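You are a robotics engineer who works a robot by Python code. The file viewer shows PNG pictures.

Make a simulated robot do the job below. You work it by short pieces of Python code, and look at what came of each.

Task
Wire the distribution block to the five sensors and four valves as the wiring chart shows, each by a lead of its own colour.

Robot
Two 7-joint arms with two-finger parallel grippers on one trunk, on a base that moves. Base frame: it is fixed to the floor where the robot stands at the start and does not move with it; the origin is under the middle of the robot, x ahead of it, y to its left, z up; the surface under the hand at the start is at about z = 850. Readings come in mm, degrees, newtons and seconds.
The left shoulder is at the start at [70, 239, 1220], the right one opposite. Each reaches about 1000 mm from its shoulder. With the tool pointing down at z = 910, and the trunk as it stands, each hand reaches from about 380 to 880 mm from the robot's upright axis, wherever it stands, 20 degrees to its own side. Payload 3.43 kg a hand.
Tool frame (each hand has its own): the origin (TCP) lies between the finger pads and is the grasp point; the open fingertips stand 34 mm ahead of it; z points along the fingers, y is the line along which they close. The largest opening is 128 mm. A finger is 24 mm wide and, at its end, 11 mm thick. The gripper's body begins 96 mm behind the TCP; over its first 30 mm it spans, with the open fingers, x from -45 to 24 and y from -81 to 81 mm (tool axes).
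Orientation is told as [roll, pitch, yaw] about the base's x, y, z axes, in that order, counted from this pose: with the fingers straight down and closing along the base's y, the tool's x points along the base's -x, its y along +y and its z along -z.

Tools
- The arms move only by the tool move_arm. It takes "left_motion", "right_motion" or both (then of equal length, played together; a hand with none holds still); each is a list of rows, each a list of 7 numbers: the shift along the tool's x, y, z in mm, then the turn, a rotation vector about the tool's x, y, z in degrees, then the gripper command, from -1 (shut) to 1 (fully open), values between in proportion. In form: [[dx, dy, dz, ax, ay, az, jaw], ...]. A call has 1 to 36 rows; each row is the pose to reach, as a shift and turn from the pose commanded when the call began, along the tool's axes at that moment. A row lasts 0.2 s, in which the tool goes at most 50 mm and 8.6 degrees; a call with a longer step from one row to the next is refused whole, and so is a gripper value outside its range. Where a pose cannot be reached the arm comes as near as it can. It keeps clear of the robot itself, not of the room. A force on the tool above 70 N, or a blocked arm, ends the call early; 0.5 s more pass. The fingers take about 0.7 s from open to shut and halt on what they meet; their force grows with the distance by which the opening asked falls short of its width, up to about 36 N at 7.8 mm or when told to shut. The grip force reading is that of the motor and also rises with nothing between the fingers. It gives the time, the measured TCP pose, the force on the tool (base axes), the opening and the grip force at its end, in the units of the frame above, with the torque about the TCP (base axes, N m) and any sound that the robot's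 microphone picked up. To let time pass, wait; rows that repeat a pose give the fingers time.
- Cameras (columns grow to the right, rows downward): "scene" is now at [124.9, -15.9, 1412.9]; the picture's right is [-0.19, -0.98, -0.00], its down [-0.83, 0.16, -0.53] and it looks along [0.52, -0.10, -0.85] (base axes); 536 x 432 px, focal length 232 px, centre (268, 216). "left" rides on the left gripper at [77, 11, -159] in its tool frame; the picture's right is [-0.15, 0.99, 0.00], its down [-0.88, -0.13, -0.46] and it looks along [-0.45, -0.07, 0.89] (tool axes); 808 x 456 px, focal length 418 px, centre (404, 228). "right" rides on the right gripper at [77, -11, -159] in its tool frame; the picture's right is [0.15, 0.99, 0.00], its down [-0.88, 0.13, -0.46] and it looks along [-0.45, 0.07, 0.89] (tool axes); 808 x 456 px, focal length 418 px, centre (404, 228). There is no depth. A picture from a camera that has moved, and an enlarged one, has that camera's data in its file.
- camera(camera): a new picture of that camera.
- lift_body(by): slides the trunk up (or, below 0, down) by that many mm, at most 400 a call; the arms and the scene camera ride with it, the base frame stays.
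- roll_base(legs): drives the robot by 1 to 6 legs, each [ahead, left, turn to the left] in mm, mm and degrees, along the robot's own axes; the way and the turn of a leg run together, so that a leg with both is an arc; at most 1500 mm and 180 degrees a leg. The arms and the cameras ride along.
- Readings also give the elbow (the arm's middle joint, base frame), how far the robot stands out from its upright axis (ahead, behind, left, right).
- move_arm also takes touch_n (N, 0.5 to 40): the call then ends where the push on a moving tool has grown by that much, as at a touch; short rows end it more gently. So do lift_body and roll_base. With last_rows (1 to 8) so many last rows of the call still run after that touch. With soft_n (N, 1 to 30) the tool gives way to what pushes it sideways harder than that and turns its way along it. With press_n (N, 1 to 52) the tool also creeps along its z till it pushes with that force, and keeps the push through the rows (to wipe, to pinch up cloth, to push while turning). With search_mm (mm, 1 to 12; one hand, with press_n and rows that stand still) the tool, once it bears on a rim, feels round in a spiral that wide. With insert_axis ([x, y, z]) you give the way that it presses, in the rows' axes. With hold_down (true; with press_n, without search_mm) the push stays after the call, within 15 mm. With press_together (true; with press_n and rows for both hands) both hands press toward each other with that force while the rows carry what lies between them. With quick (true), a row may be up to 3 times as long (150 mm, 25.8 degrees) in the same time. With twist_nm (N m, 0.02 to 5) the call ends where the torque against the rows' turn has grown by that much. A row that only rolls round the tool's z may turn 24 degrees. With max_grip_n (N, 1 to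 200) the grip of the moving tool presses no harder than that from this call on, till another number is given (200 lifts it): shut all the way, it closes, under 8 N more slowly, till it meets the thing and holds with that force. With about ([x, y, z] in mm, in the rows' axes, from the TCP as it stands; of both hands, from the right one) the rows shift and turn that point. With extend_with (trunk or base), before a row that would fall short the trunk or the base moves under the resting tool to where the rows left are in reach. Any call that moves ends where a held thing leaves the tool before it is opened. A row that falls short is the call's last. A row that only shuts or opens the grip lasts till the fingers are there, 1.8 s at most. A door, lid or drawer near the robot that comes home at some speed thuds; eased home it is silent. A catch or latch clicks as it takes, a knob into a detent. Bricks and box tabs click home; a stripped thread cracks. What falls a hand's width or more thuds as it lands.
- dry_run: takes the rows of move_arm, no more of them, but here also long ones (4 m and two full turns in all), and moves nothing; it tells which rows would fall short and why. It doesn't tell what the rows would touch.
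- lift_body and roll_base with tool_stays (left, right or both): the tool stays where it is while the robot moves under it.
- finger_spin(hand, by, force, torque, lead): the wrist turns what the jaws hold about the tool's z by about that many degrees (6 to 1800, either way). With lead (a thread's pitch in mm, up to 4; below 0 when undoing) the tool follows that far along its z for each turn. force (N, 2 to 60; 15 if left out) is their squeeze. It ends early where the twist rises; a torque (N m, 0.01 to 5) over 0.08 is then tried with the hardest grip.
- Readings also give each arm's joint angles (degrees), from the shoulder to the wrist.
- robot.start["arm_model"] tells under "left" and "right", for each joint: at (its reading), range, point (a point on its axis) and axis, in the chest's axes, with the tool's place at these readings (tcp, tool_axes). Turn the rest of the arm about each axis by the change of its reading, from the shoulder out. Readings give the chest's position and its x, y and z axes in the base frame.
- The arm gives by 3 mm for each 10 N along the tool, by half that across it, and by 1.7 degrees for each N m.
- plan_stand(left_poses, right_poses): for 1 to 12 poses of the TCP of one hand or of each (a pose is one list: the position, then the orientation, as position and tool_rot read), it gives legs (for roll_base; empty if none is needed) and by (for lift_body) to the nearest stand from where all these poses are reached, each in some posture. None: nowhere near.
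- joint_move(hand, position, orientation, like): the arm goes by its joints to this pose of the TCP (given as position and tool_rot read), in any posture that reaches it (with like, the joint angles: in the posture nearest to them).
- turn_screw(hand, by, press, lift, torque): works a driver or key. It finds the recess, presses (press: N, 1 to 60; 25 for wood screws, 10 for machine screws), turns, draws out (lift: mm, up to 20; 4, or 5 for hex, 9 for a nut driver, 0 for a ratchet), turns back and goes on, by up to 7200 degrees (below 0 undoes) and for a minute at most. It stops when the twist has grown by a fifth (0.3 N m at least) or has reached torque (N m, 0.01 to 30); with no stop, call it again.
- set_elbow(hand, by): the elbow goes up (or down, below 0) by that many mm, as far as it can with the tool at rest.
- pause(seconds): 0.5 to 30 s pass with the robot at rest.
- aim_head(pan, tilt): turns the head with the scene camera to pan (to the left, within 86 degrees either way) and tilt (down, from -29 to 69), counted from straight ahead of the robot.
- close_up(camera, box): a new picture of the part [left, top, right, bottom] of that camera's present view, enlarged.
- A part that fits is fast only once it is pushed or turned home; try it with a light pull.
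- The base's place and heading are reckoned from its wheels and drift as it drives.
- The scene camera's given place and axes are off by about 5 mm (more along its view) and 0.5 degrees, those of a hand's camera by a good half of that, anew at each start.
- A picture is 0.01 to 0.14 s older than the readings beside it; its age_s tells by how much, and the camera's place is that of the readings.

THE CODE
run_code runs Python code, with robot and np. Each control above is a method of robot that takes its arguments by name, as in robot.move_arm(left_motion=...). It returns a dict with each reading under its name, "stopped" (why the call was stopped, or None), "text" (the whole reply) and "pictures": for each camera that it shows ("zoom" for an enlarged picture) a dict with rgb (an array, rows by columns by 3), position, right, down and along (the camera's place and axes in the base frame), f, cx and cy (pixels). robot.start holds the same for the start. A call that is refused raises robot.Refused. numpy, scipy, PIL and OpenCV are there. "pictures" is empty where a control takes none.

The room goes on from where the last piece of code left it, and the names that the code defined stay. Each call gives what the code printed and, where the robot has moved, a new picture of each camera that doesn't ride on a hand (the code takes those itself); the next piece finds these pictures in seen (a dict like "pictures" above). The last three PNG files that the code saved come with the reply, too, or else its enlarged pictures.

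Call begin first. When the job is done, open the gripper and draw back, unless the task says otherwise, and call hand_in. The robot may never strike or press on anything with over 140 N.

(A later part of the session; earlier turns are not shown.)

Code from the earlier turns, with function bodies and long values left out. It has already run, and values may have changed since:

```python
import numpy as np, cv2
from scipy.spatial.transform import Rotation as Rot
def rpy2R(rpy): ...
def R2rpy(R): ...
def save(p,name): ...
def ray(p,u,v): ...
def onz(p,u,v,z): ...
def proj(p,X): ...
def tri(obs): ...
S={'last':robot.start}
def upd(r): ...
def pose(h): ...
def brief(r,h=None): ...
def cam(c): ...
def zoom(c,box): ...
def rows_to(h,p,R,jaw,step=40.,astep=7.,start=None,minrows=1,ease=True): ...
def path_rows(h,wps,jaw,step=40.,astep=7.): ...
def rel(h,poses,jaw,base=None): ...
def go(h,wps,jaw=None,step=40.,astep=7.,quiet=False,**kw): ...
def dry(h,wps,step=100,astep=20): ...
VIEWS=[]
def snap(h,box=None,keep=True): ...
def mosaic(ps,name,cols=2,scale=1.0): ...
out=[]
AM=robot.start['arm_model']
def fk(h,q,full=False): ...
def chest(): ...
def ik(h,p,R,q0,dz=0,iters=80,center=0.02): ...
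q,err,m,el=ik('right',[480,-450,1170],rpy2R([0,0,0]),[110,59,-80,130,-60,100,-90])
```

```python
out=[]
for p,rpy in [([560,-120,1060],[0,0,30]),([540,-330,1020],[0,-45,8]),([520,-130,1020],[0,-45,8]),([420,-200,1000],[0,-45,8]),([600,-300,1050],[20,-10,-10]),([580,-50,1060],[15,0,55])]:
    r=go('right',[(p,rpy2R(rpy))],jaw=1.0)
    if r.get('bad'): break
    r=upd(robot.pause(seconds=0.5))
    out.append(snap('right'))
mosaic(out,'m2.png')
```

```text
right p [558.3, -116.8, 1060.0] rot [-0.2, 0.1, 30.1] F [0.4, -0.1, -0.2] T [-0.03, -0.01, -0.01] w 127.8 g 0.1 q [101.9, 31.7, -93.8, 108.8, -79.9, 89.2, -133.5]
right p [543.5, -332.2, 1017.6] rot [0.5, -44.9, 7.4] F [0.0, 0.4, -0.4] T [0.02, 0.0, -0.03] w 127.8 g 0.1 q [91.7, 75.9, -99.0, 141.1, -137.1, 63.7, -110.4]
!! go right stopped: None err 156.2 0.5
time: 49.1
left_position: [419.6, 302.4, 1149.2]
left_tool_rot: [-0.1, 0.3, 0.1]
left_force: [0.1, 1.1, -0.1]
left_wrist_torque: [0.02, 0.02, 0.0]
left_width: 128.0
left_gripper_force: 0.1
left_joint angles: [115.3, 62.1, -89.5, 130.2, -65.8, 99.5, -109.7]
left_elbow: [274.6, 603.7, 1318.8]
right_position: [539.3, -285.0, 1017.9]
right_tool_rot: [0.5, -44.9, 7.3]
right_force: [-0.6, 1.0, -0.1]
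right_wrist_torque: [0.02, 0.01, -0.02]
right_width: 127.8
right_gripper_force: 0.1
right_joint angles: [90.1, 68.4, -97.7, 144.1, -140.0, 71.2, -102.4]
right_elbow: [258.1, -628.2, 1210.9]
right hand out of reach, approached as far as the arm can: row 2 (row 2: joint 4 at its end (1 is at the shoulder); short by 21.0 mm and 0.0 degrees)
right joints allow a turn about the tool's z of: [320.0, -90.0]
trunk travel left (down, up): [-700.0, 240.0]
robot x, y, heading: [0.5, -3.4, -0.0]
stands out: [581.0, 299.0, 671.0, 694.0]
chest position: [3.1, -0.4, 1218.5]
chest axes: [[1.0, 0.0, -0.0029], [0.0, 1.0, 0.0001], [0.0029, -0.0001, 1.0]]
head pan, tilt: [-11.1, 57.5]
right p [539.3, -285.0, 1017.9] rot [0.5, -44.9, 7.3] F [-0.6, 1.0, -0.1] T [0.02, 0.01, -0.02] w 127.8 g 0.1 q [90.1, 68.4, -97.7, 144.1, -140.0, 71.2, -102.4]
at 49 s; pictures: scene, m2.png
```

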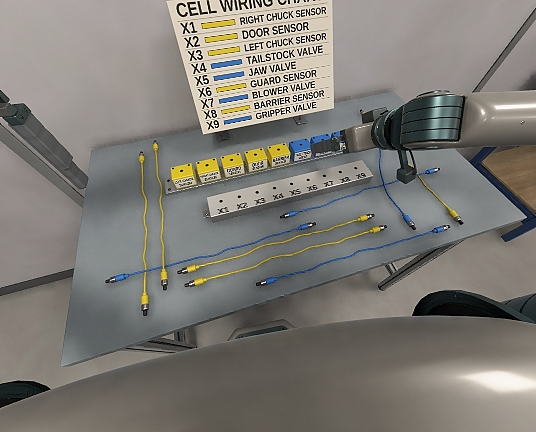

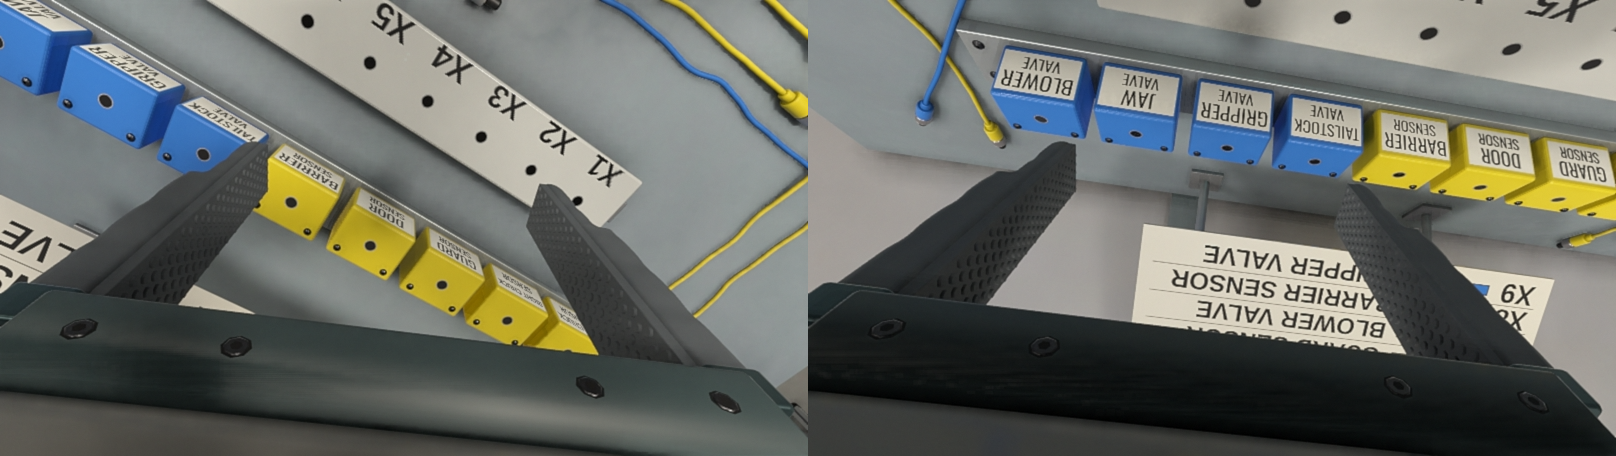

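```python
V=VIEWS; print(len(V))
X1,e=tri([(V[0],319,127),(V[1],456,73),(V[6],596,70)]);print(X1,e)
X9,e=tri([(V[1],15,191),(V[4],135,58),(V[8],466,102)]);print(X9,e)
D1,e=tri([(V[0],450,240),(V[4],769,121),(V[5],596,113)]);print(D1,e)
D9,e=tri([(V[4],122,189),(V[8],357,245),(V[9],139,160)]);print(D9,e)
SOCK={}
for i in range(9):
    SOCK['X%d'%(i+1)]=X1+(X9-X1)*i/8; SOCK['D%d'%(i+1)]=D1+(D9-D1)*i/8
def find_hole(p,X,rad=4.6):
    uv=proj(p,X); H,W=p['rgb'].shape[:2]
    dist=(np.array(X)-p['position'])@p['along']; rp=p['f']*rad/dist; w=int(rp*1.7+5)
    u,v=np.round(uv).astype(int)
    if u-w<0 or v-w<0 or u+w>=W or v+w>=H: return None
    g=p['rgb'][v-w:v+w+1,u-w:u+w+1].astype(float).max(2)
    g4=cv2.resize(g,None,fx=4,fy=4,interpolation=cv2.INTER_CUBIC)
    bg=np.percentile(g,60); lo=g.min()
    if bg<100 or bg-lo<60: return None
    m=(g4<(lo+bg)/2).astype(np.uint8); n,lab,st,ce=cv2.connectedComponentsWithStats(m)
    cosv=abs(ray(p,*uv)[1][2]); A=np.pi*(rp*4)**2*cosv
    best=None
    for k in range(1,n):
        x,y,ww,hh,a=st[k]
        if x==0 or y==0 or x+ww==m.shape[1] or y+hh==m.shape[0]: continue
        if 0.55*A<a<1.8*A:
            c=(ce[k]+0.5)/4-0.5+np.array([u-w,v-w]); d=np.linalg.norm(c-uv)
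            if best is None or d<best[0]: best=(d,c,a/A)
    return None if best is None else best[1:]
OBS=[]
for vi,p in enumerate(V):
    s=''
    for k,X in SOCK.items():
        f=find_hole(p,X)
        if f is not None: OBS.append((vi,k,f[0])); s+=' %s(%.1f,%.1f;%.2f)'%(k,*(f[0]-proj(p,X)),f[1])
    print(vi,p['hand'],s)
for p in V[:2]+V[8:10]:
    t,R=p['tcp']; print(R.T@(p['position']-t),R.T@p['right'],R.T@p['down'],R.T@p['along'])
```

```text
12
[517.73  46.34 873.27] [[0.2, -0.4], [-0.9, 0.2], [0.4, 0.9]]
[ 562.73 -367.92  878.6 ] [[0.9, 1.2], [-2.8, -1.1], [1.4, -0.0]]
[628.04 146.62 906.69] [[-0.4, -0.5], [-1.7, 1.0], [1.7, -0.6]]
[ 696.94 -446.38  902.15] [[-4.8, 0.6], [-0.5, -0.5], [4.9, 4.0]]
0 left  X1(-0.7,0.4;0.97) D1(1.0,0.3;0.94) X2(-1.3,0.1;0.98) D2(1.4,-0.6;0.93) X3(-1.7,-0.2;1.01) D3(1.7,-1.4;0.98) X4(-1.8,-0.5;1.06) X5(-1.6,-1.0;1.12) X6(-1.2,-1.5;1.18) D6(1.6,-3.5;1.06) D7(1.3,-4.1;1.15)
1 left  X1(1.0,-0.5;1.05) X2(-0.4,-0.2;1.01) D2(1.0,1.4;1.00) X3(-1.3,-0.1;0.99) D3(1.2,0.5;0.95) X4(-2.0,-0.1;1.00) D4(1.2,-0.3;0.95) X5(-2.4,-0.2;1.04) X6(-2.4,-0.3;1.15) X7(-2.3,-0.4;1.21) D7(0.1,-2.2;1.11) X8(-1.9,-0.7;1.27) D8(-0.5,-2.7;1.16) X9(-1.2,-0.9;1.32)
2 left  D1(2.8,3.3;1.47) X2(2.9,-2.0;1.15) D2(2.9,1.8;1.25) X3(1.4,-1.2;1.09) D3(2.7,0.7;1.11) X4(0.3,-0.6;1.04) D4(2.2,-0.3;1.03) X5(-0.6,-0.2;0.98) D5(1.6,-1.0;0.97) X6(-1.2,-0.0;0.96) D6(0.9,-1.6;0.90)
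3 left  D2(1.9,3.1;1.32) X3(2.6,5.3;1.07) D3(2.5,1.9;1.14) X4(1.7,4.8;0.99) X5(1.2,4.3;0.96) D5(2.4,0.8;0.96) X6(0.9,3.6;0.96) D6(2.0,0.5;0.86) X7(0.8,2.9;0.92) D7(1.5,0.5;0.77) X8(0.8,2.2;0.93)
4 left  D1(2.0,-0.4;1.18) D2(2.6,-0.4;1.14) D3(3.2,-0.4;1.10) D4(3.6,-0.4;0.87) X5(2.0,3.8;1.12) D5(4.1,-0.5;0.90) X6(1.6,2.9;1.10) D6(4.4,-0.5;0.77) X7(1.5,2.3;1.11) D7(4.6,-0.4;0.77) X8(1.7,1.5;1.14) D8(4.8,-0.5;0.92) X9(2.4,0.8;1.19) D9(4.8,-0.5;0.90)
5 left  D1(-1.2,0.2;1.08) D2(0.3,-0.2;0.98) D3(1.6,-0.4;0.87) D4(2.6,-0.7;0.88) D5(3.5,-0.9;0.92) X6(2.3,4.5;1.34) D6(4.1,-1.1;0.89) D7(4.6,-1.3;0.98)
6 left  X1(-0.6,-0.6;1.17) X2(-2.2,-1.6;1.14) D2(-0.6,-2.3;1.01) D3(0.2,-2.4;0.98) D4(0.7,-2.5;0.97) D5(1.1,-2.7;1.00) D6(1.3,-3.0;1.02) D7(1.3,-3.4;1.12) D8(1.2,-3.8;1.23)
7 left  D3(4.1,0.4;1.22) X4(0.1,2.7;1.00) X5(0.2,2.5;0.96) D5(2.3,-0.6;0.97) D6(1.5,-0.7;0.85) X7(0.6,2.1;1.03) X8(1.0,1.5;1.02)
8 right  X4(7.7,1.2;1.33) D4(5.1,3.1;1.33) X5(5.3,0.9;1.26) D5(4.6,2.5;1.24) X6(3.1,0.5;1.16) X7(1.1,0.2;1.09) D7(2.9,1.3;0.96) X8(-0.6,-0.1;1.04) D8(1.7,0.6;0.90) X9(-2.1,-0.4;1.01) D9(0.3,0.0;0.94)
9 right  X2(7.5,0.9;1.18) X3(5.3,-0.1;1.16) X4(3.2,-1.1;1.09) D4(1.7,1.6;1.10) X5(1.1,-2.1;1.07) D5(1.0,0.7;1.03) X6(-0.8,-3.0;1.04) D6(0.0,-0.3;0.94) X7(-2.6,-3.8;1.03) D7(-1.1,-1.3;0.94) X8(-4.2,-4.7;1.05) X9(-5.7,-5.4;1.11) D9(-4.6,-4.1;1.15)
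10 right  X2(-0.5,0.3;1.02) D2(-2.9,1.0;1.05) X3(-2.3,-1.0;1.03) D3(-3.0,0.6;1.01) X4(-4.1,-2.4;1.04) D4(-3.3,-0.0;1.01) X5(-5.9,-3.8;1.08) D5(-3.9,-0.7;1.04) X6(-7.7,-5.2;1.13) D6(-4.8,-1.7;1.04) D7(-6.3,-3.1;1.21)
11 right  D3(1.4,1.6;1.08) X4(2.1,5.3;1.44) D4(1.4,1.5;1.08) X5(-0.3,4.0;1.33) D5(1.0,1.6;0.95) X6(-2.5,2.7;1.25) D6(0.5,1.5;0.84) D7(-0.1,1.5;0.84) D8(-1.0,1.4;0.87) D9(-2.2,1.3;0.98)
[  77.65   12.35 -156.89] [-0.15  0.99 -0.  ] [-0.88 -0.13 -0.46] [-0.45 -0.07  0.89]
[  77.22   11.15 -159.92] [-0.15  0.99 -0.  ] [-0.88 -0.13 -0.46] [-0.45 -0.07  0.89]
[  75.69  -11.6  -159.42] [0.14 0.99 0.  ] [-0.88  0.13 -0.46] [-0.45  0.07  0.89]
[  77.16  -12.14 -160.29] [ 0.15  0.99 -0.  ] [-0.88  0.13 -0.46] [-0.45  0.07  0.89]
at 49 s; pictures: none, as the robot has not moved
```

```python
for i in range(6):
    r=upd(robot.pause(seconds=0.5)); p=cam('right'); t,R=pose('right')
    f=find_hole(p,SOCK['D7'])
    print(r['time'],t,r['right_tool_rot'],p['position'],np.round(p['along'],4).tolist(),R.T@(p['position']-t),f[0],r['chest position'])
for p in V:
    t,R=p['tcp']; print(R.T@(p['position']-t),np.round(R.T@p['right'],4).tolist(),np.round(R.T@p['along'],4).tolist())
```

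```text
49.6 [ 539.2 -284.8 1017.8] [0.5, -44.9, 7.3] [ 375.  -318.9 1075.3] [0.929, 0.1974, -0.3129] [  77.85  -11.57 -158.86] [360.6  138.44] [3.1, -0.3, 1218.5]
50.1 [ 539.3 -284.8 1017.8] [0.5, -44.9, 7.3] [ 375.1 -318.9 1075.3] [0.929, 0.1973, -0.3129] [  77.85  -11.57 -158.86] [360.71 138.39] [3.1, -0.3, 1218.5]
50.6 [ 539.3 -284.9 1017.8] [0.5, -44.9, 7.3] [ 375.1 -318.9 1075.3] [0.929, 0.1973, -0.3129] [  77.84  -11.47 -158.85] [360.75 138.37] [3.1, -0.3, 1218.5]
51.1 [ 539.3 -284.9 1017.8] [0.5, -44.9, 7.3] [ 375.1 -318.9 1075.3] [0.929, 0.1973, -0.3129] [  77.84  -11.47 -158.85] [360.72 138.39] [3.1, -0.3, 1218.5]
51.6 [ 539.3 -284.8 1017.8] [0.5, -44.9, 7.3] [ 375.1 -318.9 1075.3] [0.929, 0.1973, -0.313] [  77.85  -11.57 -158.86] [360.69 138.41] [3.1, -0.3, 1218.5]
52.1 [ 539.3 -284.8 1017.8] [0.5, -44.9, 7.3] [ 375.1 -318.9 1075.3] [0.929, 0.1973, -0.3129] [  77.85  -11.57 -158.86] [360.68 138.4 ] [3.1, -0.3, 1218.5]
[  77.65   12.35 -156.89] [-0.1468, 0.9892, -0.0004] [-0.4517, -0.0667, 0.8897]
[  77.22   11.15 -159.92] [-0.1467, 0.9892, -0.0011] [-0.4504, -0.0658, 0.8904]
[  77.3    11.21 -159.68] [-0.1485, 0.9889, 0.0008] [-0.4507, -0.0684, 0.89]
[  75.77   11.83 -157.48] [-0.1471, 0.9891, 0.0031] [-0.4507, -0.0698, 0.89]
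[  77.57   11.16 -159.41] [-0.1445, 0.9895, -0.001] [-0.4513, -0.0649, 0.89]
[  77.86   11.03 -156.67] [-0.1471, 0.9891, 0.0003] [-0.4502, -0.0672, 0.8904]
[  77.74   11.63 -157.52] [-0.1451, 0.9895, 0.0003] [-0.4494, -0.0661, 0.8909]
[  76.74   10.89 -158.33] [-0.1446, 0.9895, -0.0011] [-0.4499, -0.0649, 0.8908]
[  75.69  -11.6  -159.42] [0.1447, 0.9895, 0.0005] [-0.4513, 0.0656, 0.89]
[  77.16  -12.14 -160.29] [0.1463, 0.9892, -0.0008] [-0.4508, 0.0673, 0.8901]
[  75.55  -11.72 -158.55] [0.1462, 0.9892, 0.0003] [-0.4529, 0.0668, 0.889]
[  76.45  -12.61 -158.89] [0.1477, 0.989, -0.0039] [-0.4515, 0.0709, 0.8895]
at 52 s; pictures: scene
```

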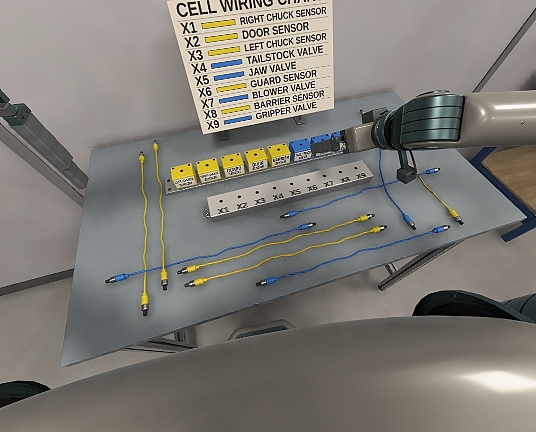

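```python
from scipy.optimize import least_squares
def camR(p): 
    M=np.array([p['right'],p['down'],p['along']],float).T
    return Rot.from_matrix(M).as_matrix()
def apply_off(p,off):
    M=camR(p); q=dict(p); q['position']=np.array(p['position'],float)+M@off[:3]; M2=M@Rot.from_rotvec(np.radians(off[3:6])).as_matrix()
    q['right'],q['down'],q['along']=M2.T; return q
names=list(SOCK)
def ba(V,OBS,mode,pervw=None):
    def unpack(x):
        return {k:x[3*i:3*i+3] for i,k in enumerate(names)},dict(left=x[54:60],right=x[60:66]),x[66:].reshape(-1,6)
    def res(x):
        P,off,pv=unpack(x); cams=[]
        for i,p in enumerate(V):
            if mode=='tcp':
                t,R=p['tcp']; s=1 if p['hand']=='left' else -1
                p=dict(p); p['position']=t+R@np.array([77,11*s,-159]); p['right']=R@np.array([-0.1465*s,0.9892,0]); p['along']=R@np.array([-0.451,-0.0668*s,0.89]); p['down']=np.cross(p['along'],p['right'])
            o=off[p['hand']]+(pv[i] if pervw else 0)
            cams.append(apply_off(p,o))
        e=[(proj(cams[vi],P[k])-uv)/0.2 for vi,k,uv in OBS]
        e=np.concatenate(e+[off['left']/[3,3,3,.3,.3,.3],off['right']/[3,3,3,.3,.3,.3]])
        if pervw: e=np.r_[e,(pv/np.array([pervw[0]]*3+[pervw[1]]*3)).ravel()]
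        return e
    x0=np.r_[np.concatenate([SOCK[k] for k in names]),np.zeros(12),np.zeros(6*len(V) if pervw else 0)]
    s=least_squares(res,x0,loss='soft_l1')
    P,off,pv=unpack(s.x); e=res(s.x)[:2*len(OBS)]*0.2
    print(mode,pervw,'rms',np.sqrt((e**2).mean()),off)
    return P,off,pv
for mode in('cam','tcp'):
    P,off,pv=ba(V,OBS,mode)
    P,off,pv=ba(V,OBS,mode,(0.7,0.1)); print(pv)
    for k in sorted(P): print(k,P[k],end='; ')
    print()
```

```text
cam None rms 0.6460654764322862 {'left': array([-1.07,  3.89, -0.65,  0.18, -0.3 , -0.31]), 'right': array([ 1.87,  2.73,  4.44,  0.31, -0.26, -0.21])}
cam (0.7, 0.1) rms 0.026972232095577368 {'left': array([-1.07,  3.22, -0.45,  0.04, -0.29, -0.29]), 'right': array([ 1.21,  1.96,  3.71,  0.12, -0.21, -0.19])}
[[-0.12  0.05 -0.04 -0.02 -0.05 -0.13]
 [-0.12 -0.46  0.21  0.08  0.03  0.01]
 [ 0.44 -0.11  0.31  0.01  0.06 -0.04]
 [ 0.02 -0.17 -0.16  0.02  0.08 -0.02]
 [-0.64  0.24  0.32 -0.04 -0.1   0.06]
 [ 0.02  0.07 -0.74 -0.02  0.   -0.05]
 [ 0.    0.17  0.19 -0.01 -0.03  0.05]
 [ 0.26  0.27 -0.3  -0.   -0.02  0.07]
 [-0.28 -0.23 -0.03  0.04  0.01 -0.04]
 [-0.23  0.18  0.9  -0.02 -0.04  0.02]
 [ 0.33 -0.16 -0.63 -0.    0.03  0.05]
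 [ 0.26  0.32  0.07 -0.   -0.02 -0.05]]
D1 [630.88 143.81 907.19]; D2 [638.91  70.07 907.24]; D3 [646.92  -3.65 907.32]; D4 [654.93 -77.36 907.42]; D5 [ 662.97 -151.04  907.47]; D6 [ 671.03 -224.73  907.48]; D7 [ 679.05 -298.36  907.57]; D8 [ 687.1  -372.04  907.6 ]; D9 [ 695.11 -445.69  907.67]; X1 [518.88  42.86 882.23]; X2 [524.57  -8.95 882.16]; X3 [530.23 -60.76 882.27]; X4 [ 535.87 -112.53  882.34]; X5 [ 541.53 -164.29  882.39]; X6 [ 547.17 -216.03  882.41]; X7 [ 552.83 -267.79  882.48]; X8 [ 558.48 -319.56  882.46]; X9 [ 564.13 -371.29  882.54]; 
tcp None rms 0.6361556199052387 {'left': array([-1.24,  1.02,  0.23, -0.11, -0.08, -0.27]), 'right': array([ 1.62,  3.28,  4.81,  0.12, -0.16, -0.27])}
tcp (0.7, 0.1) rms 0.033404776296351746 {'left': array([-0.46,  1.92,  0.12,  0.08, -0.21, -0.26]), 'right': array([ 1.49,  2.11,  4.52,  0.03, -0.1 , -0.12])}
[[ 0.34 -0.48  0.62 -0.03 -0.01 -0.1 ]
 [-0.26  0.09 -0.99  0.08  0.07  0.02]
 [ 0.02  0.05 -0.49  0.02  0.01  0.01]
 [ 0.12  0.33  1.09 -0.02 -0.03 -0.03]
 [-0.13  0.7  -0.65 -0.09 -0.01  0.04]
 [-0.13 -0.53  0.18 -0.01 -0.04  0.03]
 [ 0.43 -0.08  0.41  0.01  0.01 -0.  ]
 [-0.38  0.05 -0.13  0.05 -0.   -0.02]
 [ 0.14 -0.2   0.45  0.07 -0.05 -0.01]
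 [-0.25 -0.1  -0.24  0.03 -0.03 -0.01]
 [ 0.    0.41  0.13 -0.1  -0.01  0.01]
 [ 0.17  0.03 -0.15 -0.01  0.12 -0.  ]]
D1 [629.89 144.43 908.  ]; D2 [637.89  70.85 907.94]; D3 [645.92  -2.67 907.87]; D4 [653.89 -76.18 907.87]; D5 [ 661.93 -149.63  907.78]; D6 [ 669.99 -223.1   907.66]; D7 [ 678.   -296.5   907.61]; D8 [ 686.04 -369.95  907.52]; D9 [ 694.04 -443.35  907.47]; X1 [518.22  43.71 882.88]; X2 [523.91  -7.95 882.76]; X3 [529.56 -59.62 882.76]; X4 [ 535.21 -111.23  882.74]; X5 [ 540.87 -162.83  882.72]; X6 [ 546.49 -214.43  882.67]; X7 [ 552.17 -266.03  882.64]; X8 [ 557.8  -317.63  882.55]; X9 [ 563.46 -369.2   882.53];
at 52 s; pictures: none, as the robot has not moved
```

```python
def model(x):
    P={}
    d=np.array([np.sin(x[6]),-np.cos(x[6]),0])
    for i in range(9):
        P['X%d'%(i+1)]=x[0:3]+d*52*(i-4); P['D%d'%(i+1)]=x[3:6]+d*74*(i-4)
    return P
def nomHE(h):
    s=1 if h=='left' else -1
    r=np.array([-0.1465*s,0.9892,0]); a=np.array([-0.451,-0.0668*s,0.89]); 
    return np.array([77,11*s,-159.]),Rot.from_matrix(np.array([r,np.cross(a,r),a]).T).as_matrix()
def setcam(p,c,M):
    q=dict(p); q['position']=c; q['right'],q['down'],q['along']=M.T; return q
def res(x):
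    P=model(x); offc=dict(left=x[7:13],right=x[13:19]); offt=dict(left=x[19:25],right=x[25:31]); pv=x[31:].reshape(-1,6); e=[]; cams=[]
    for i,p in enumerate(V):
        h=p['hand']; q=apply_off(apply_off(p,offc[h]),pv[i]); cams.append(q)
        e.append(pv[i]/[.4,.4,.4,.06,.06,.06])
        c,M=nomHE(h); c=c+M@offt[h][:3]; M=M@Rot.from_rotvec(np.radians(offt[h][3:])).as_matrix()
        Rt=camR(q)@M.T; t=q['position']-Rt@c
        e.append((t-p['tcp'][0])/0.7); e.append(Rot.from_matrix(Rt@p['tcp'][1].T).as_rotvec(degrees=True)/0.1)
    for h in offc: e.append(offc[h]/[3,3,3,.3,.3,.3]); e.append((offt[h]-offc[h])/[.5,.5,.5,.1,.1,.1])
    e+=[(proj(cams[vi],P[k])-uv)/0.05 for vi,k,uv in OBS]
    return np.concatenate(e)
x0=np.r_[541,-163.5,882.5,662.5,-150.5,907.5,0.109,np.zeros(24+6*len(V))]
s=least_squares(res,x0,loss='soft_l1'); x=s.x
print(x[:7],np.degrees(x[6]),x[7:31].reshape(4,6),np.sqrt((res(x)[-2*len(OBS):]**2).mean())*0.05)
SOCK=model(x); OFFC=dict(left=x[7:13],right=x[13:19]); HE={}
for h,o in dict(left=x[19:25],right=x[25:31]).items():
    c,M=nomHE(h); HE[h]=(c+M@o[:3],M@Rot.from_rotvec(np.radians(o[3:])).as_matrix())
ROWYAW=np.degrees(x[6])
for k in sorted(SOCK): print(k,SOCK[k],end='; ')
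print()
def toolR(tilt,yaw): return rpy2R([0,-tilt,yaw])
q0=[100,40,-90,115,-90,90,-100]
for dz in (0,120,220):
  print('dz',dz)
  for h in('left','right'):
    s=''
    for k in('X1','X5','X9','D1','D5','D9'):
        q,err,m,el=ik(h,SOCK[k]+[-18,0,55],toolR(45,ROWYAW),q0,dz); s+=' %s:%s'%(k,'%.0f'%m if err<1 else '--')
    for nm,p,yaw in [('YcL',[355,130],96),('YcR',[407,-340],-84),('YdL',[318,115],96),('BaL',[365,300],96),('BaR',[414,-170],-84),('BbL',[289,-53],96),('BbR',[334,-530],-84),('BcR',[533,-627],-82),('YaF',[765,291],6),('YaN',[302,242],186),('YbN',[350,202],186),('BdF',[836,-612],-16),('BdN',[386,-478],164),('YeN',[379,-604],187)]:
        best=-1
        for q7 in(-100,0,100):
            q,err,m,el=ik(h,p+[877],toolR(45,yaw),q0[:6]+[q7],dz,iters=50)
            if err<1: best=max(best,m)
        s+=' %s:%s'%(nm,'%.0f'%best if best>=0 else '--')
    print(h,s)
```

```text
[ 541.35 -163.77  882.63  662.61 -150.56  907.66    0.11] 6.234471923291929 [[-0.88  3.06 -0.16  0.05 -0.29 -0.29]
 [ 1.53  2.18  4.12  0.14 -0.18 -0.17]
 [-0.64  2.66  0.08  0.09 -0.29 -0.3 ]
 [ 0.91  2.62  4.16  0.1  -0.17 -0.14]] 0.0305623734549425
D1 [630.47 143.69 907.66]; D2 [638.5   70.13 907.66]; D3 [646.54  -3.43 907.66]; D4 [654.58 -77.   907.66]; D5 [ 662.61 -150.56  907.66]; D6 [ 670.65 -224.12  907.66]; D7 [ 678.69 -297.68  907.66]; D8 [ 686.72 -371.25  907.66]; D9 [ 694.76 -444.81  907.66]; X1 [518.76  43.   882.63]; X2 [524.41  -8.69 882.63]; X3 [530.06 -60.39 882.63]; X4 [ 535.7  -112.08  882.63]; X5 [ 541.35 -163.77  882.63]; X6 [ 547.   -215.46  882.63]; X7 [ 552.65 -267.16  882.63]; X8 [ 558.29 -318.85  882.63]; X9 [ 563.94 -370.54  882.63]; 
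dz 0
left  X1:9 X5:7 X9:-- D1:16 D5:14 D9:-- YcL:19 YcR:14 YdL:20 BaL:11 BaR:24 BbL:1 BbR:-- BcR:-- YaF:16 YaN:22 YbN:28 BdF:-- BdN:-- YeN:--
right  X1:14 X5:1 X9:9 D1:20 D5:18 D9:35 YcL:16 YcR:10 YdL:10 BaL:17 BaR:18 BbL:-- BbR:3 BcR:22 YaF:-- YaN:5 YbN:10 BdF:31 BdN:13 YeN:7
dz 120
left  X1:13 X5:7 X9:-- D1:6 D5:13 D9:-- YcL:17 YcR:14 YdL:17 BaL:14 BaR:20 BbL:2 BbR:-- BcR:-- YaF:5 YaN:30 YbN:30 BdF:-- BdN:-- YeN:--
right  X1:10 X5:-- X9:4 D1:18 D5:3 D9:22 YcL:28 YcR:12 YdL:23 BaL:17 BaR:16 BbL:12 BbR:12 BcR:21 YaF:-- YaN:3 YbN:7 BdF:16 BdN:21 YeN:17
dz 220
left  X1:3 X5:7 X9:-- D1:-- D5:11 D9:-- YcL:15 YcR:12 YdL:15 BaL:16 BaR:22 BbL:4 BbR:-- BcR:-- YaF:-- YaN:33 YbN:32 BdF:-- BdN:-- YeN:--
right  X1:-- X5:-- X9:-- D1:10 D5:-- D9:15 YcL:32 YcR:16 YdL:29 BaL:18 BaR:15 BbL:27 BbR:8 BcR:19 YaF:-- YaN:-- YbN:0 BdF:-- BdN:27 YeN:24
at 52 s; pictures: none, as the robot has not moved
```

```python
def snap(h,box=None,keep=False):
    p=cam(h) if box is None else zoom(h,box)
    p=dict(p); p['hand']=h
    if h in OFFC: p=apply_off(p,OFFC[h])
    if keep: VIEWS.append(p)
    return p
def snap_at(h,X,half=60):
    p=snap(h); u,v=proj(p,X); H,W=p['rgb'].shape[:2]
    hw=half*p['f']/((np.array(X)-p['position'])@p['along']); hw=max(hw,W/12); hh=hw*H/W
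    hw=min(hw,W/2); hh=min(hh,H/2)
    u=np.clip(u,hw,W-hw); v=np.clip(v,hh,H-hh)
    return snap(h,[u-hw,v-hh,u+hw,v+hh])
r=go('right',[([560,-400,1060],toolR(10,0)),([560,-560,1040],toolR(0,0))])
a=snap('right'); a1=snap_at('right',[520,-560,852],110); a2=snap_at('right',[534,-636,858],45)
r=go('left',[([400,250,1050],toolR(0,0))])
b=snap('left'); b1=snap_at('left',[355,235,852],90); b2=snap_at('left',[364,310,858],45)
mosaic([a,b,a1,b1,a2,b2],'m.png')
```

```text
right p [559.8, -557.6, 1040.9] rot [0.2, -0.1, 0.6] F [-0.1, -0.1, 0.5] T [-0.03, -0.01, -0.01] w 127.8 g 0.1 q [98.5, 72.5, -92.9, 91.8, -87.2, 94.9, -161.2]
left p [399.4, 250.2, 1050.6] rot [0.2, -0.2, -0.3] F [-0.1, 0.6, -0.8] T [0.02, -0.02, 0.0] w 128.0 g 0.0 q [104.7, 56.9, -95.0, 140.5, -79.5, 88.6, -97.1]
at 56 s; pictures: scene, m.png
```

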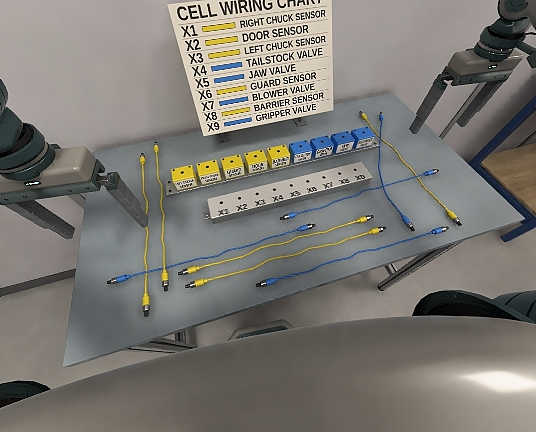

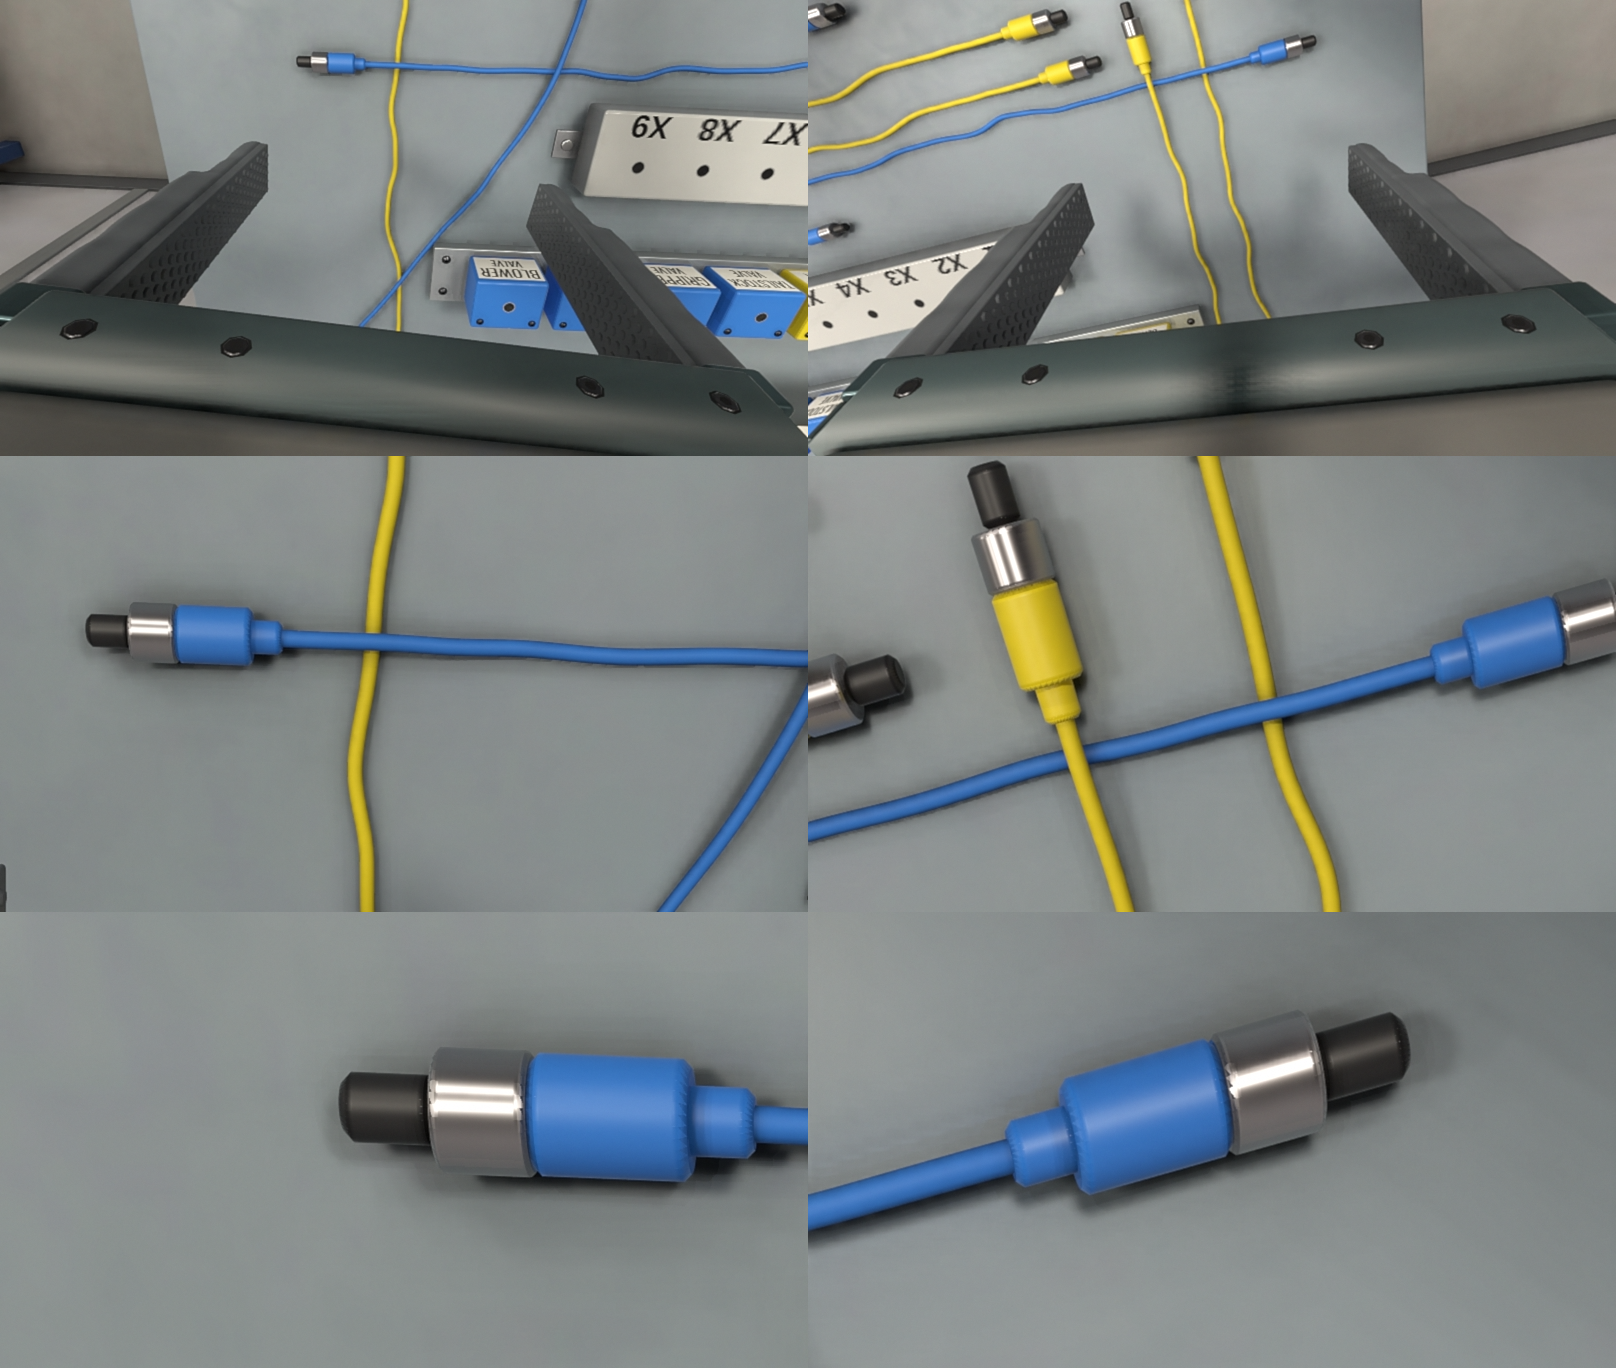

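```python
from scipy.ndimage import map_coordinates, gaussian_filter
DIM=dict(rp=4.6,rb=8.5,rc=8.6,s1=13.,s2=26.,s3=48.,s4=57.,rt=4.8)
def feats(p,col):
    key='_f'+col
    if key not in p:
        im=p['rgb'].astype(float)+3; r,g,b=im[...,0],im[...,1],im[...,2]
        c=((r+g)/2-b)/((r+g)/2+b+30) if col=='y' else (b-r)/(b+r+30)
        p[key]=(gaussian_filter(np.clip(c,0,0.35)/0.35,0.8),gaussian_filter(-np.log(im.mean(2)+10),0.8))
    return p[key]
def frame(p,C,a):
    d=p['position']-C; w=d-(d@a)*a; dd=np.linalg.norm(w); w/=dd; return w,np.cross(a,w),dd
def edge_model(p,T,a,D,use):
    # list of (point, outward direction, feature index)
    E=[]; w,n,dd=frame(p,T,a)
    def sil(r,ss,fi,tag):
        for s in ss:
            for sg in(1,-1):
                o=sg*n*np.sqrt(1-(r/dd)**2)+w*r/dd; E.append((T+s*a+r*o,o,fi,tag))
    if 'body' in use: sil(D['rb'],np.linspace(D['s2']+2.5,D['s3']-2.5,10),0,'body')
    if 'boot' in use: sil(D['rt'],np.linspace(D['s3']+3.5,D['s4']-2,4),0,'boot')
    if 'pin' in use: sil(D['rp'],np.linspace(2.5,D['s1']-4,6),1,'pin')
    if 'ring' in use:
        for f in np.radians(np.linspace(-65,65,13)): E.append((T+D['s2']*a+(D['rb']-0.3)*(np.cos(f)*w+np.sin(f)*n),-a,0,'ring'))
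    if 'tip' in use:
        v=p['position']-T; v/=np.linalg.norm(v); sg=1 if v@a>0 else -1
        for f in np.radians(np.linspace(-40,40,5)):
            o=np.cos(f)*w*sg+np.sin(f)*n
            c1=T+(D['rp']-1.3)*o; c2=T+1.3*a+D['rp']*o; ax=-(a-(a@v)*v)
            E.append((c1 if (c1-c2)@ax>0 else c2,-a,1,'tip'))
    return E
def fit_plug(ps,col,param,x0,use=('body','ring','pin','tip'),prior=None,ranges=(5,3,1.5,1,0.7),D=None,dimf=None):
    x=np.array(x0,float); D=D or DIM
    for rg in ranges:
        T,a=param(x); Dx=dimf(x) if dimf else D; M=[]
        for p in ps:
            F=feats(p,col); E=edge_model(p,T,a,Dx,use); m=[]
            for j,(X,o,fi,tag) in enumerate(E):
                uv=proj(p,X); nn=proj(p,X+o*0.5)-uv
                if tag in('body','pin','boot'):
                    ta=proj(p,X+a)-uv; ta/=np.linalg.norm(ta); nn=nn-(nn@ta)*ta
                nn/=np.linalg.norm(nn); sc=p['f']/((X-p['position'])@p['along'])
                ts=np.arange(-rg*sc-2,rg*sc+2,0.25); pts=uv+ts[:,None]*nn
                H,W=F[0].shape
                if pts.min()<1 or pts[:,0].max()>W-2 or pts[:,1].max()>H-2: continue
                v=map_coordinates(F[fi],[pts[:,1]-0.5,pts[:,0]-0.5],order=1); g=-np.gradient(gaussian_filter(v,3))*4
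                k=np.argmax(g*(1-0.4*(ts/ts.max())**2))
                if g[k]<0.03: continue
                m.append((j,pts[k],nn,sc,tag))
            M.append(m)
        def res(x):
            T,a=param(x); Dx=dimf(x) if dimf else D; e=[]
            for p,m in zip(ps,M):
                E=edge_model(p,T,a,Dx,use)
                if m:
                    uv=proj(p,np.array([E[j][0] for j,*_ in m]))
                    e+=[((u-pt)@nn)/sc/0.15 for u,(j,pt,nn,sc,tag) in zip(uv,m)]
            return np.r_[e,prior(x) if prior else []]
        s=least_squares(res,x,loss='cauchy' if rg<2 else 'soft_l1'); x=s.x
    n=sum(len(m) for m in M); e=s.fun[:n]*0.15
    return x,dict(n=n,inl=int((abs(e)<0.3).sum()),med=float(np.median(abs(e))),M=M)
def overlay(p,T,a,m=None,D=None):
    D=D or DIM; im=p['rgb'].copy(); w,n,dd=frame(p,T,a)
    def pl(P,c): cv2.polylines(im,[np.round((proj(p,np.array(P))-0.5)*16).astype(np.int32)],False,c,1,cv2.LINE_AA,4)
    for r,s0,s1 in[(D['rp'],0,D['s1']),(D['rc'],D['s1'],D['s2']),(D['rb'],D['s2'],D['s3']),(D['rt'],D['s3'],D['s4'])]:
        for sg in(1,-1): pl([T+s0*a+sg*r*n,T+s1*a+sg*r*n],(255,0,0))
        for s in(s0,s1): pl([T+s*a+r*(np.cos(f)*w+np.sin(f)*n) for f in np.radians(np.linspace(-90,90,19))],(255,0,0))
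    for j,pt,*_ in (m or []): cv2.circle(im,tuple(np.round(pt-0.5).astype(int).tolist()),1,(0,255,0),-1)
    return im
def p5(x):
    ps,el=np.radians(x[3:5]); return np.array(x[:3]),-np.array([np.cos(ps)*np.cos(el),np.sin(ps)*np.cos(el),np.sin(el)])
r=go('left',[([420,330,1000],rpy2R([-25,10,0]))])
b3=snap_at('left',[364,310,858],45)
T0=onz(b2,598,130,858.5); T1=onz(b2,200,240,858.5); print(T0,T1,np.linalg.norm(T0-T1))
ps=np.degrees(np.arctan2(*(T0-T1)[1::-1]))
x,info=fit_plug([b2,b3],'b',p5,[*T0,ps,0],use=('body','ring'))
print(x,{k:v for k,v in info.items() if k!='M'})
def dimf(x): return dict(DIM,rp=x[5],rb=x[6],s2=x[7],rt=x[8])
x,info=fit_plug([b2,b3],'b',p5,[*x,4.6,8.5,26,4.8],use=('body','ring','pin','tip','boot'),dimf=dimf,ranges=(2,1.5,1,.7))
print(x,{k:v for k,v in info.items() if k!='M'})
mosaic([overlay(p,*p5(x),m,dimf(x)) for p,m in zip([b2,b3],info['M'])],'m.png')
```

```text
left p [420.3, 328.8, 1000.7] rot [-25.1, 10.2, 0.1] F [-0.1, -0.5, -0.2] T [0.01, 0.04, -0.01] w 128.0 g 0.1 q [91.6, 77.1, -94.3, 123.1, -66.3, 76.4, -135.3]
[355.33 334.79 858.5 ] [360.72 282.95 858.5 ] 52.11767306633732
[355.14 337.48 859.67  96.14  12.2 ] {'n': 43, 'inl': 31, 'med': 0.1142740918000189}
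[355.91 335.3  852.86  95.23 -11.41   4.03   7.14  25.89   4.04] {'n': 101, 'inl': 77, 'med': 0.06510633503552579}
at 58 s; pictures: scene, m.png
```

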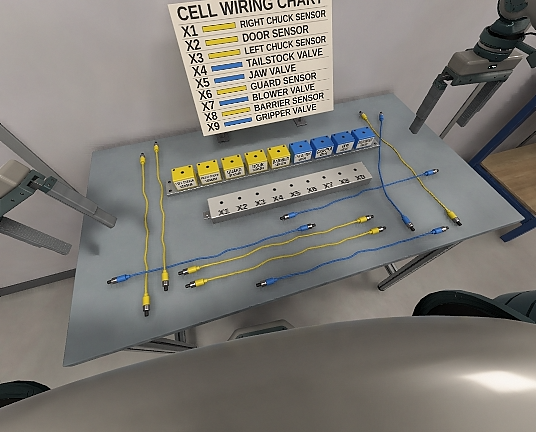

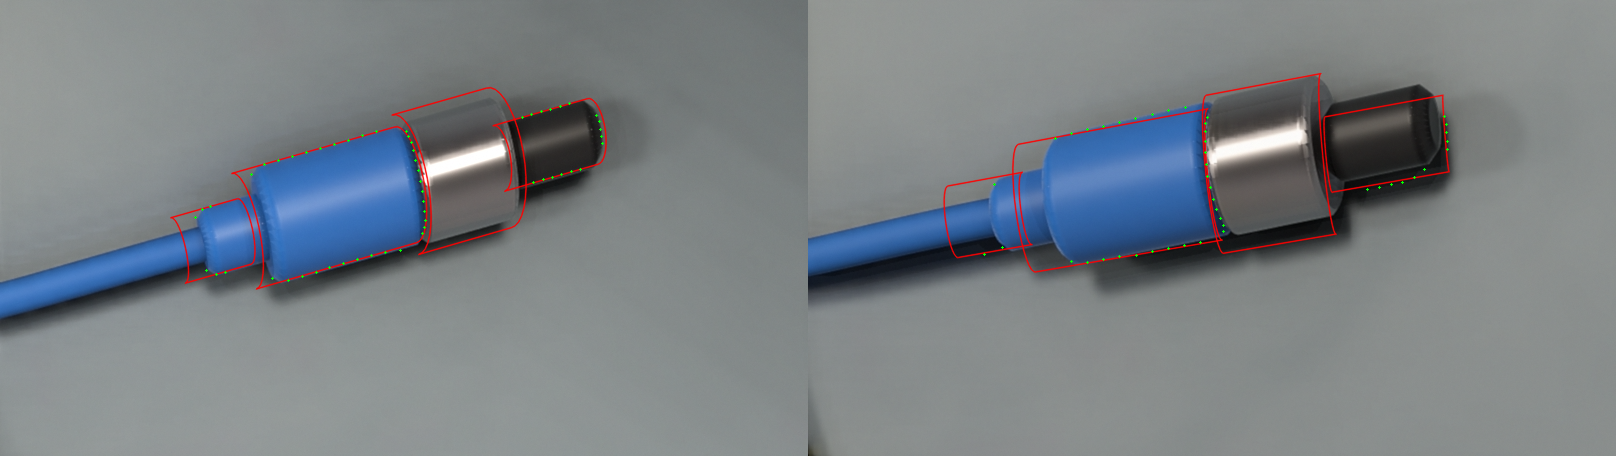

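```python
DIM=dict(rp=4.0,rb=7.25,rc=7.4,s1=12.,s2=25.,s3=45.,s4=52.,rt=4.1)
r=go('left',[([500,300,1020],rpy2R([0,35,0]))])
b4=snap_at('left',[358,310,858],45)
def dimf(x): return dict(DIM,rp=x[5],rb=x[6],s2=x[7],rt=x[8])
x,info=fit_plug([b2,b3,b4],'b',p5,[355.5,335,857.5,96,0,4,7.25,25,4.1],use=('body','ring','pin','tip','boot'),dimf=dimf,prior=lambda x:[x[4]/0.1,(x[5]-4)/.05,(x[6]-7.25)/.05,(x[7]-25)/.3,(x[8]-4.1)/.1])
print(x,{k:v for k,v in info.items() if k!='M'})
mosaic([overlay(p,*p5(x),m,dimf(x)) for p,m in zip([b2,b3,b4],info['M'])],'m.png')
```

```text
left p [500.3, 301.0, 1022.8] rot [-0.1, 34.9, 0.0] F [1.3, -0.6, 0.7] T [0.0, 0.02, 0.0] w 128.0 g 0.0 q [96.8, 46.9, -101.4, 96.0, -59.6, 106.0, -129.4]
[355.81 334.37 858.1   95.59  -2.75   4.88   7.23  23.92   4.07] {'n': 171, 'inl': 137, 'med': 0.1190791561350512}
at 60 s; pictures: scene, m.png
```

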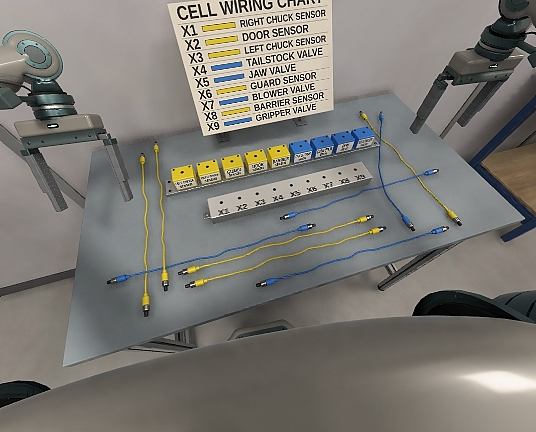

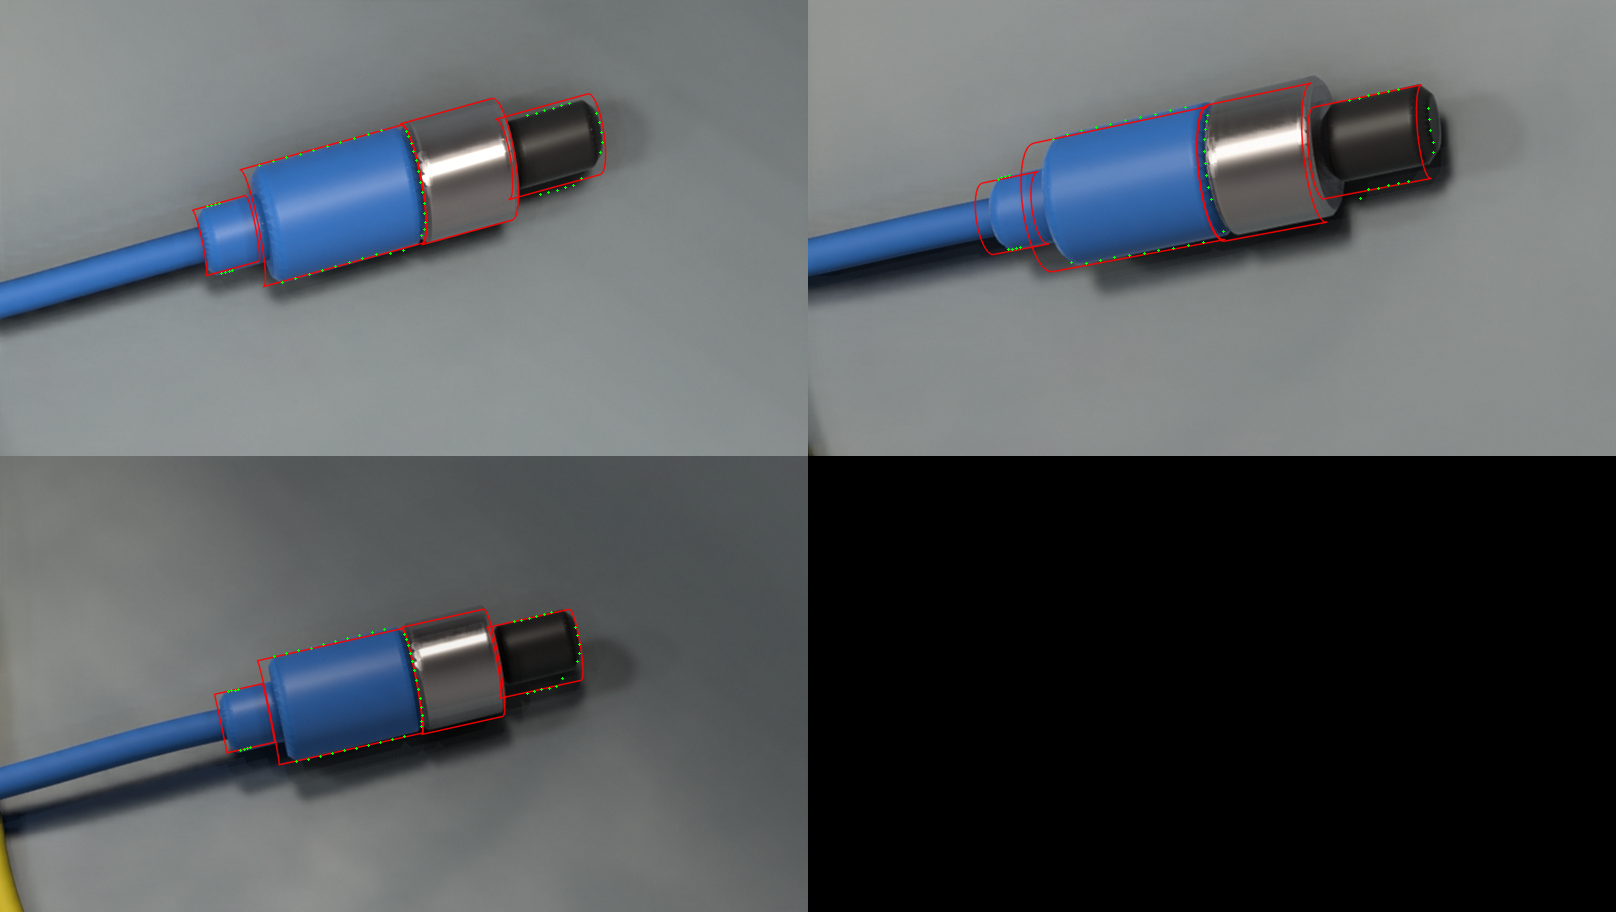

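```python
DIM=dict(rp=4.15,rb=7.25,rc=7.4,s1=12.,s2=24.,s3=44.,s4=51.,rt=4.1)
pf=snap('right'); 
for k in('X9','X8','D9'):
    pz=snap_at('right',SOCK[k],20)
    f1=find_hole(pf,SOCK[k]); f2=find_hole(pz,SOCK[k])
    for o in(0,0.5): print(k,o,onz(pf,*(f1[0]+o),SOCK[k][2])-onz(pz,*(f2[0]+o),SOCK[k][2]),f1[1],f2[1])
save(pz,'z0.png')
```

```text
X9 0 [-0.28 -0.45  0.  ] 1.1051913591155371 1.18751983425579
X9 0.5 [-0.01  0.01 -0.  ] 1.1051913591155371 1.18751983425579
X8 0 [-0.28 -0.48  0.  ] 1.1957314911064012 1.2671023259565812
X8 0.5 [-0.01  0.01  0.  ] 1.1957314911064012 1.2671023259565812
D9 0 [-0.35 -0.45  0.  ] 0.9030592804444826 1.065006116373752
D9 0.5 [0.03 0.03 0.  ] 0.9030592804444826 1.065006116373752
at 60 s; pictures: z0.png
```

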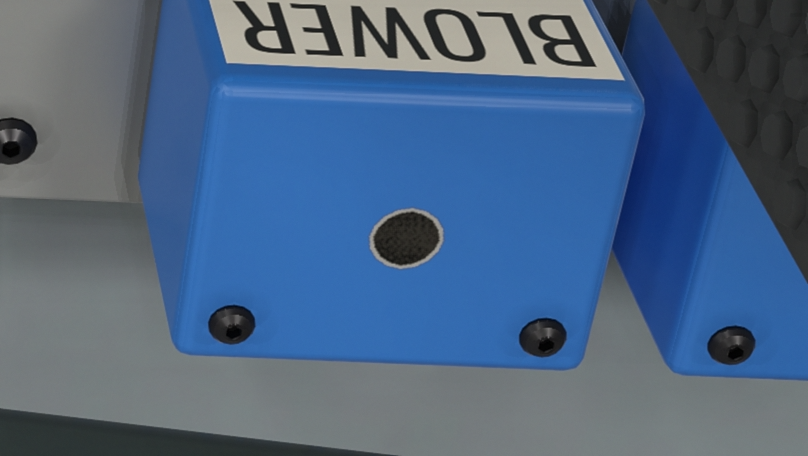

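```python
OBS=[(vi,k,uv+0.5) for vi,k,uv in OBS]
_fh=find_hole
def find_hole(p,X,rad=4.8):
    f=_fh(p,X,rad); return None if f is None else (f[0]+0.5,f[1])
s=least_squares(res,x0,loss='soft_l1'); x=s.x
print(x[:7],np.degrees(x[6]),x[7:31].reshape(4,6),np.sqrt((res(x)[-2*len(OBS):]**2).mean())*0.05)
SOCK=model(x); OFFC=dict(left=x[7:13],right=x[13:19]); HE={}
for h,o in dict(left=x[19:25],right=x[25:31]).items():
    c,M=nomHE(h); HE[h]=(c+M@o[:3],M@Rot.from_rotvec(np.radians(o[3:])).as_matrix())
ROWYAW=np.degrees(x[6]); ZP=858.2
def tool_of(p):
    c,M=HE[p['hand']]; Rt=camR(p)@M.T; return p['position']-Rt@c,Rt
def in_tool(p):
    c,M=HE[p['hand']]; return setcam(p,c,M)
def jw(w): return 2*w/128-1
AL=45.
def grip_geom(al=None,sA=35.,hh=6.5):
    al=np.radians(al or AL); t=np.array([np.cos(al),0,np.sin(al)]); u=np.array([np.sin(al),0,-np.cos(al)])
    return np.array([-12,0,34.])+hh*u+sA*t,t
def pick_pose(T,psi,al=None,**k):
    R=toolR(-(al or AL),psi+180); Tt,t=grip_geom(al,**k); return np.array(T)-R@Tt,R
def fit_table(p,col,T,psi,ranges=(5,3,1.5,1,0.7)):
    par=lambda x:p5([x[0],x[1],ZP,x[2],0])
    x,info=fit_plug([p],col,par,[T[0],T[1],psi],use=('body','ring','boot'),ranges=ranges)
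    return np.array([x[0],x[1],ZP]),x[2],info
T=onz(b1,180,8,ZP); Tb=onz(b1,254,264,ZP); psi=np.degrees(np.arctan2(*(T-Tb)[1::-1])); print(T,Tb,psi)
T,psi,info=fit_table(b1,'y',T,psi); print(T,psi,info['n'],info['inl'])
p,R=pick_pose(T,psi); print(p,R2rpy(R),R@grip_geom()[1])
print(dry('left',[(p+[0,0,100],R),(p,R)])['text'])
r=go('left',[(p+[0,0,100],R),(p+[0,0,35],R)],jaw=jw(30))
pz=snap_at('left',T-25*np.array([np.cos(np.radians(psi)),np.sin(np.radians(psi)),0]),60)
T,psi,info=fit_table(pz,'y',T,psi); print(T,psi,info['n'],info['inl'])
mosaic([snap('left'),overlay(pz,*p5([*T,psi,0]),info['M'][0])],'m.png')
```

```text
[ 541.43 -163.59  882.34  662.7  -150.3   907.44    0.11] 6.25287961756053 [[-1.06  2.69  0.04  0.08 -0.29 -0.29]
 [ 1.31  1.81  4.4   0.14 -0.18 -0.2 ]
 [-0.81  2.3   0.26  0.12 -0.29 -0.31]
 [ 0.7   2.23  4.46  0.1  -0.17 -0.16]] 0.022021204657736583
[308.74 196.34 858.2 ] [360.07 200.39 858.2 ] -175.48998953469004
[308.44 195.52 858.2 ] -174.03606635177465 41 41
[358.72 200.77 884.23] [ 0.   45.    5.96] [-0.99 -0.1   0.  ]
every row is in reach
left p [360.0, 201.7, 920.1] rot [0.1, 45.0, 5.7] F [0.0, 0.2, 1.5] T [0.02, -0.02, -0.01] w 30.2 g 0.0 q [85.5, 44.2, -106.5, 114.7, -57.8, 86.4, -109.6]
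[308.97 195.59 858.2 ] -174.0031629882783 41 38
at 62 s; pictures: scene, m.png
```

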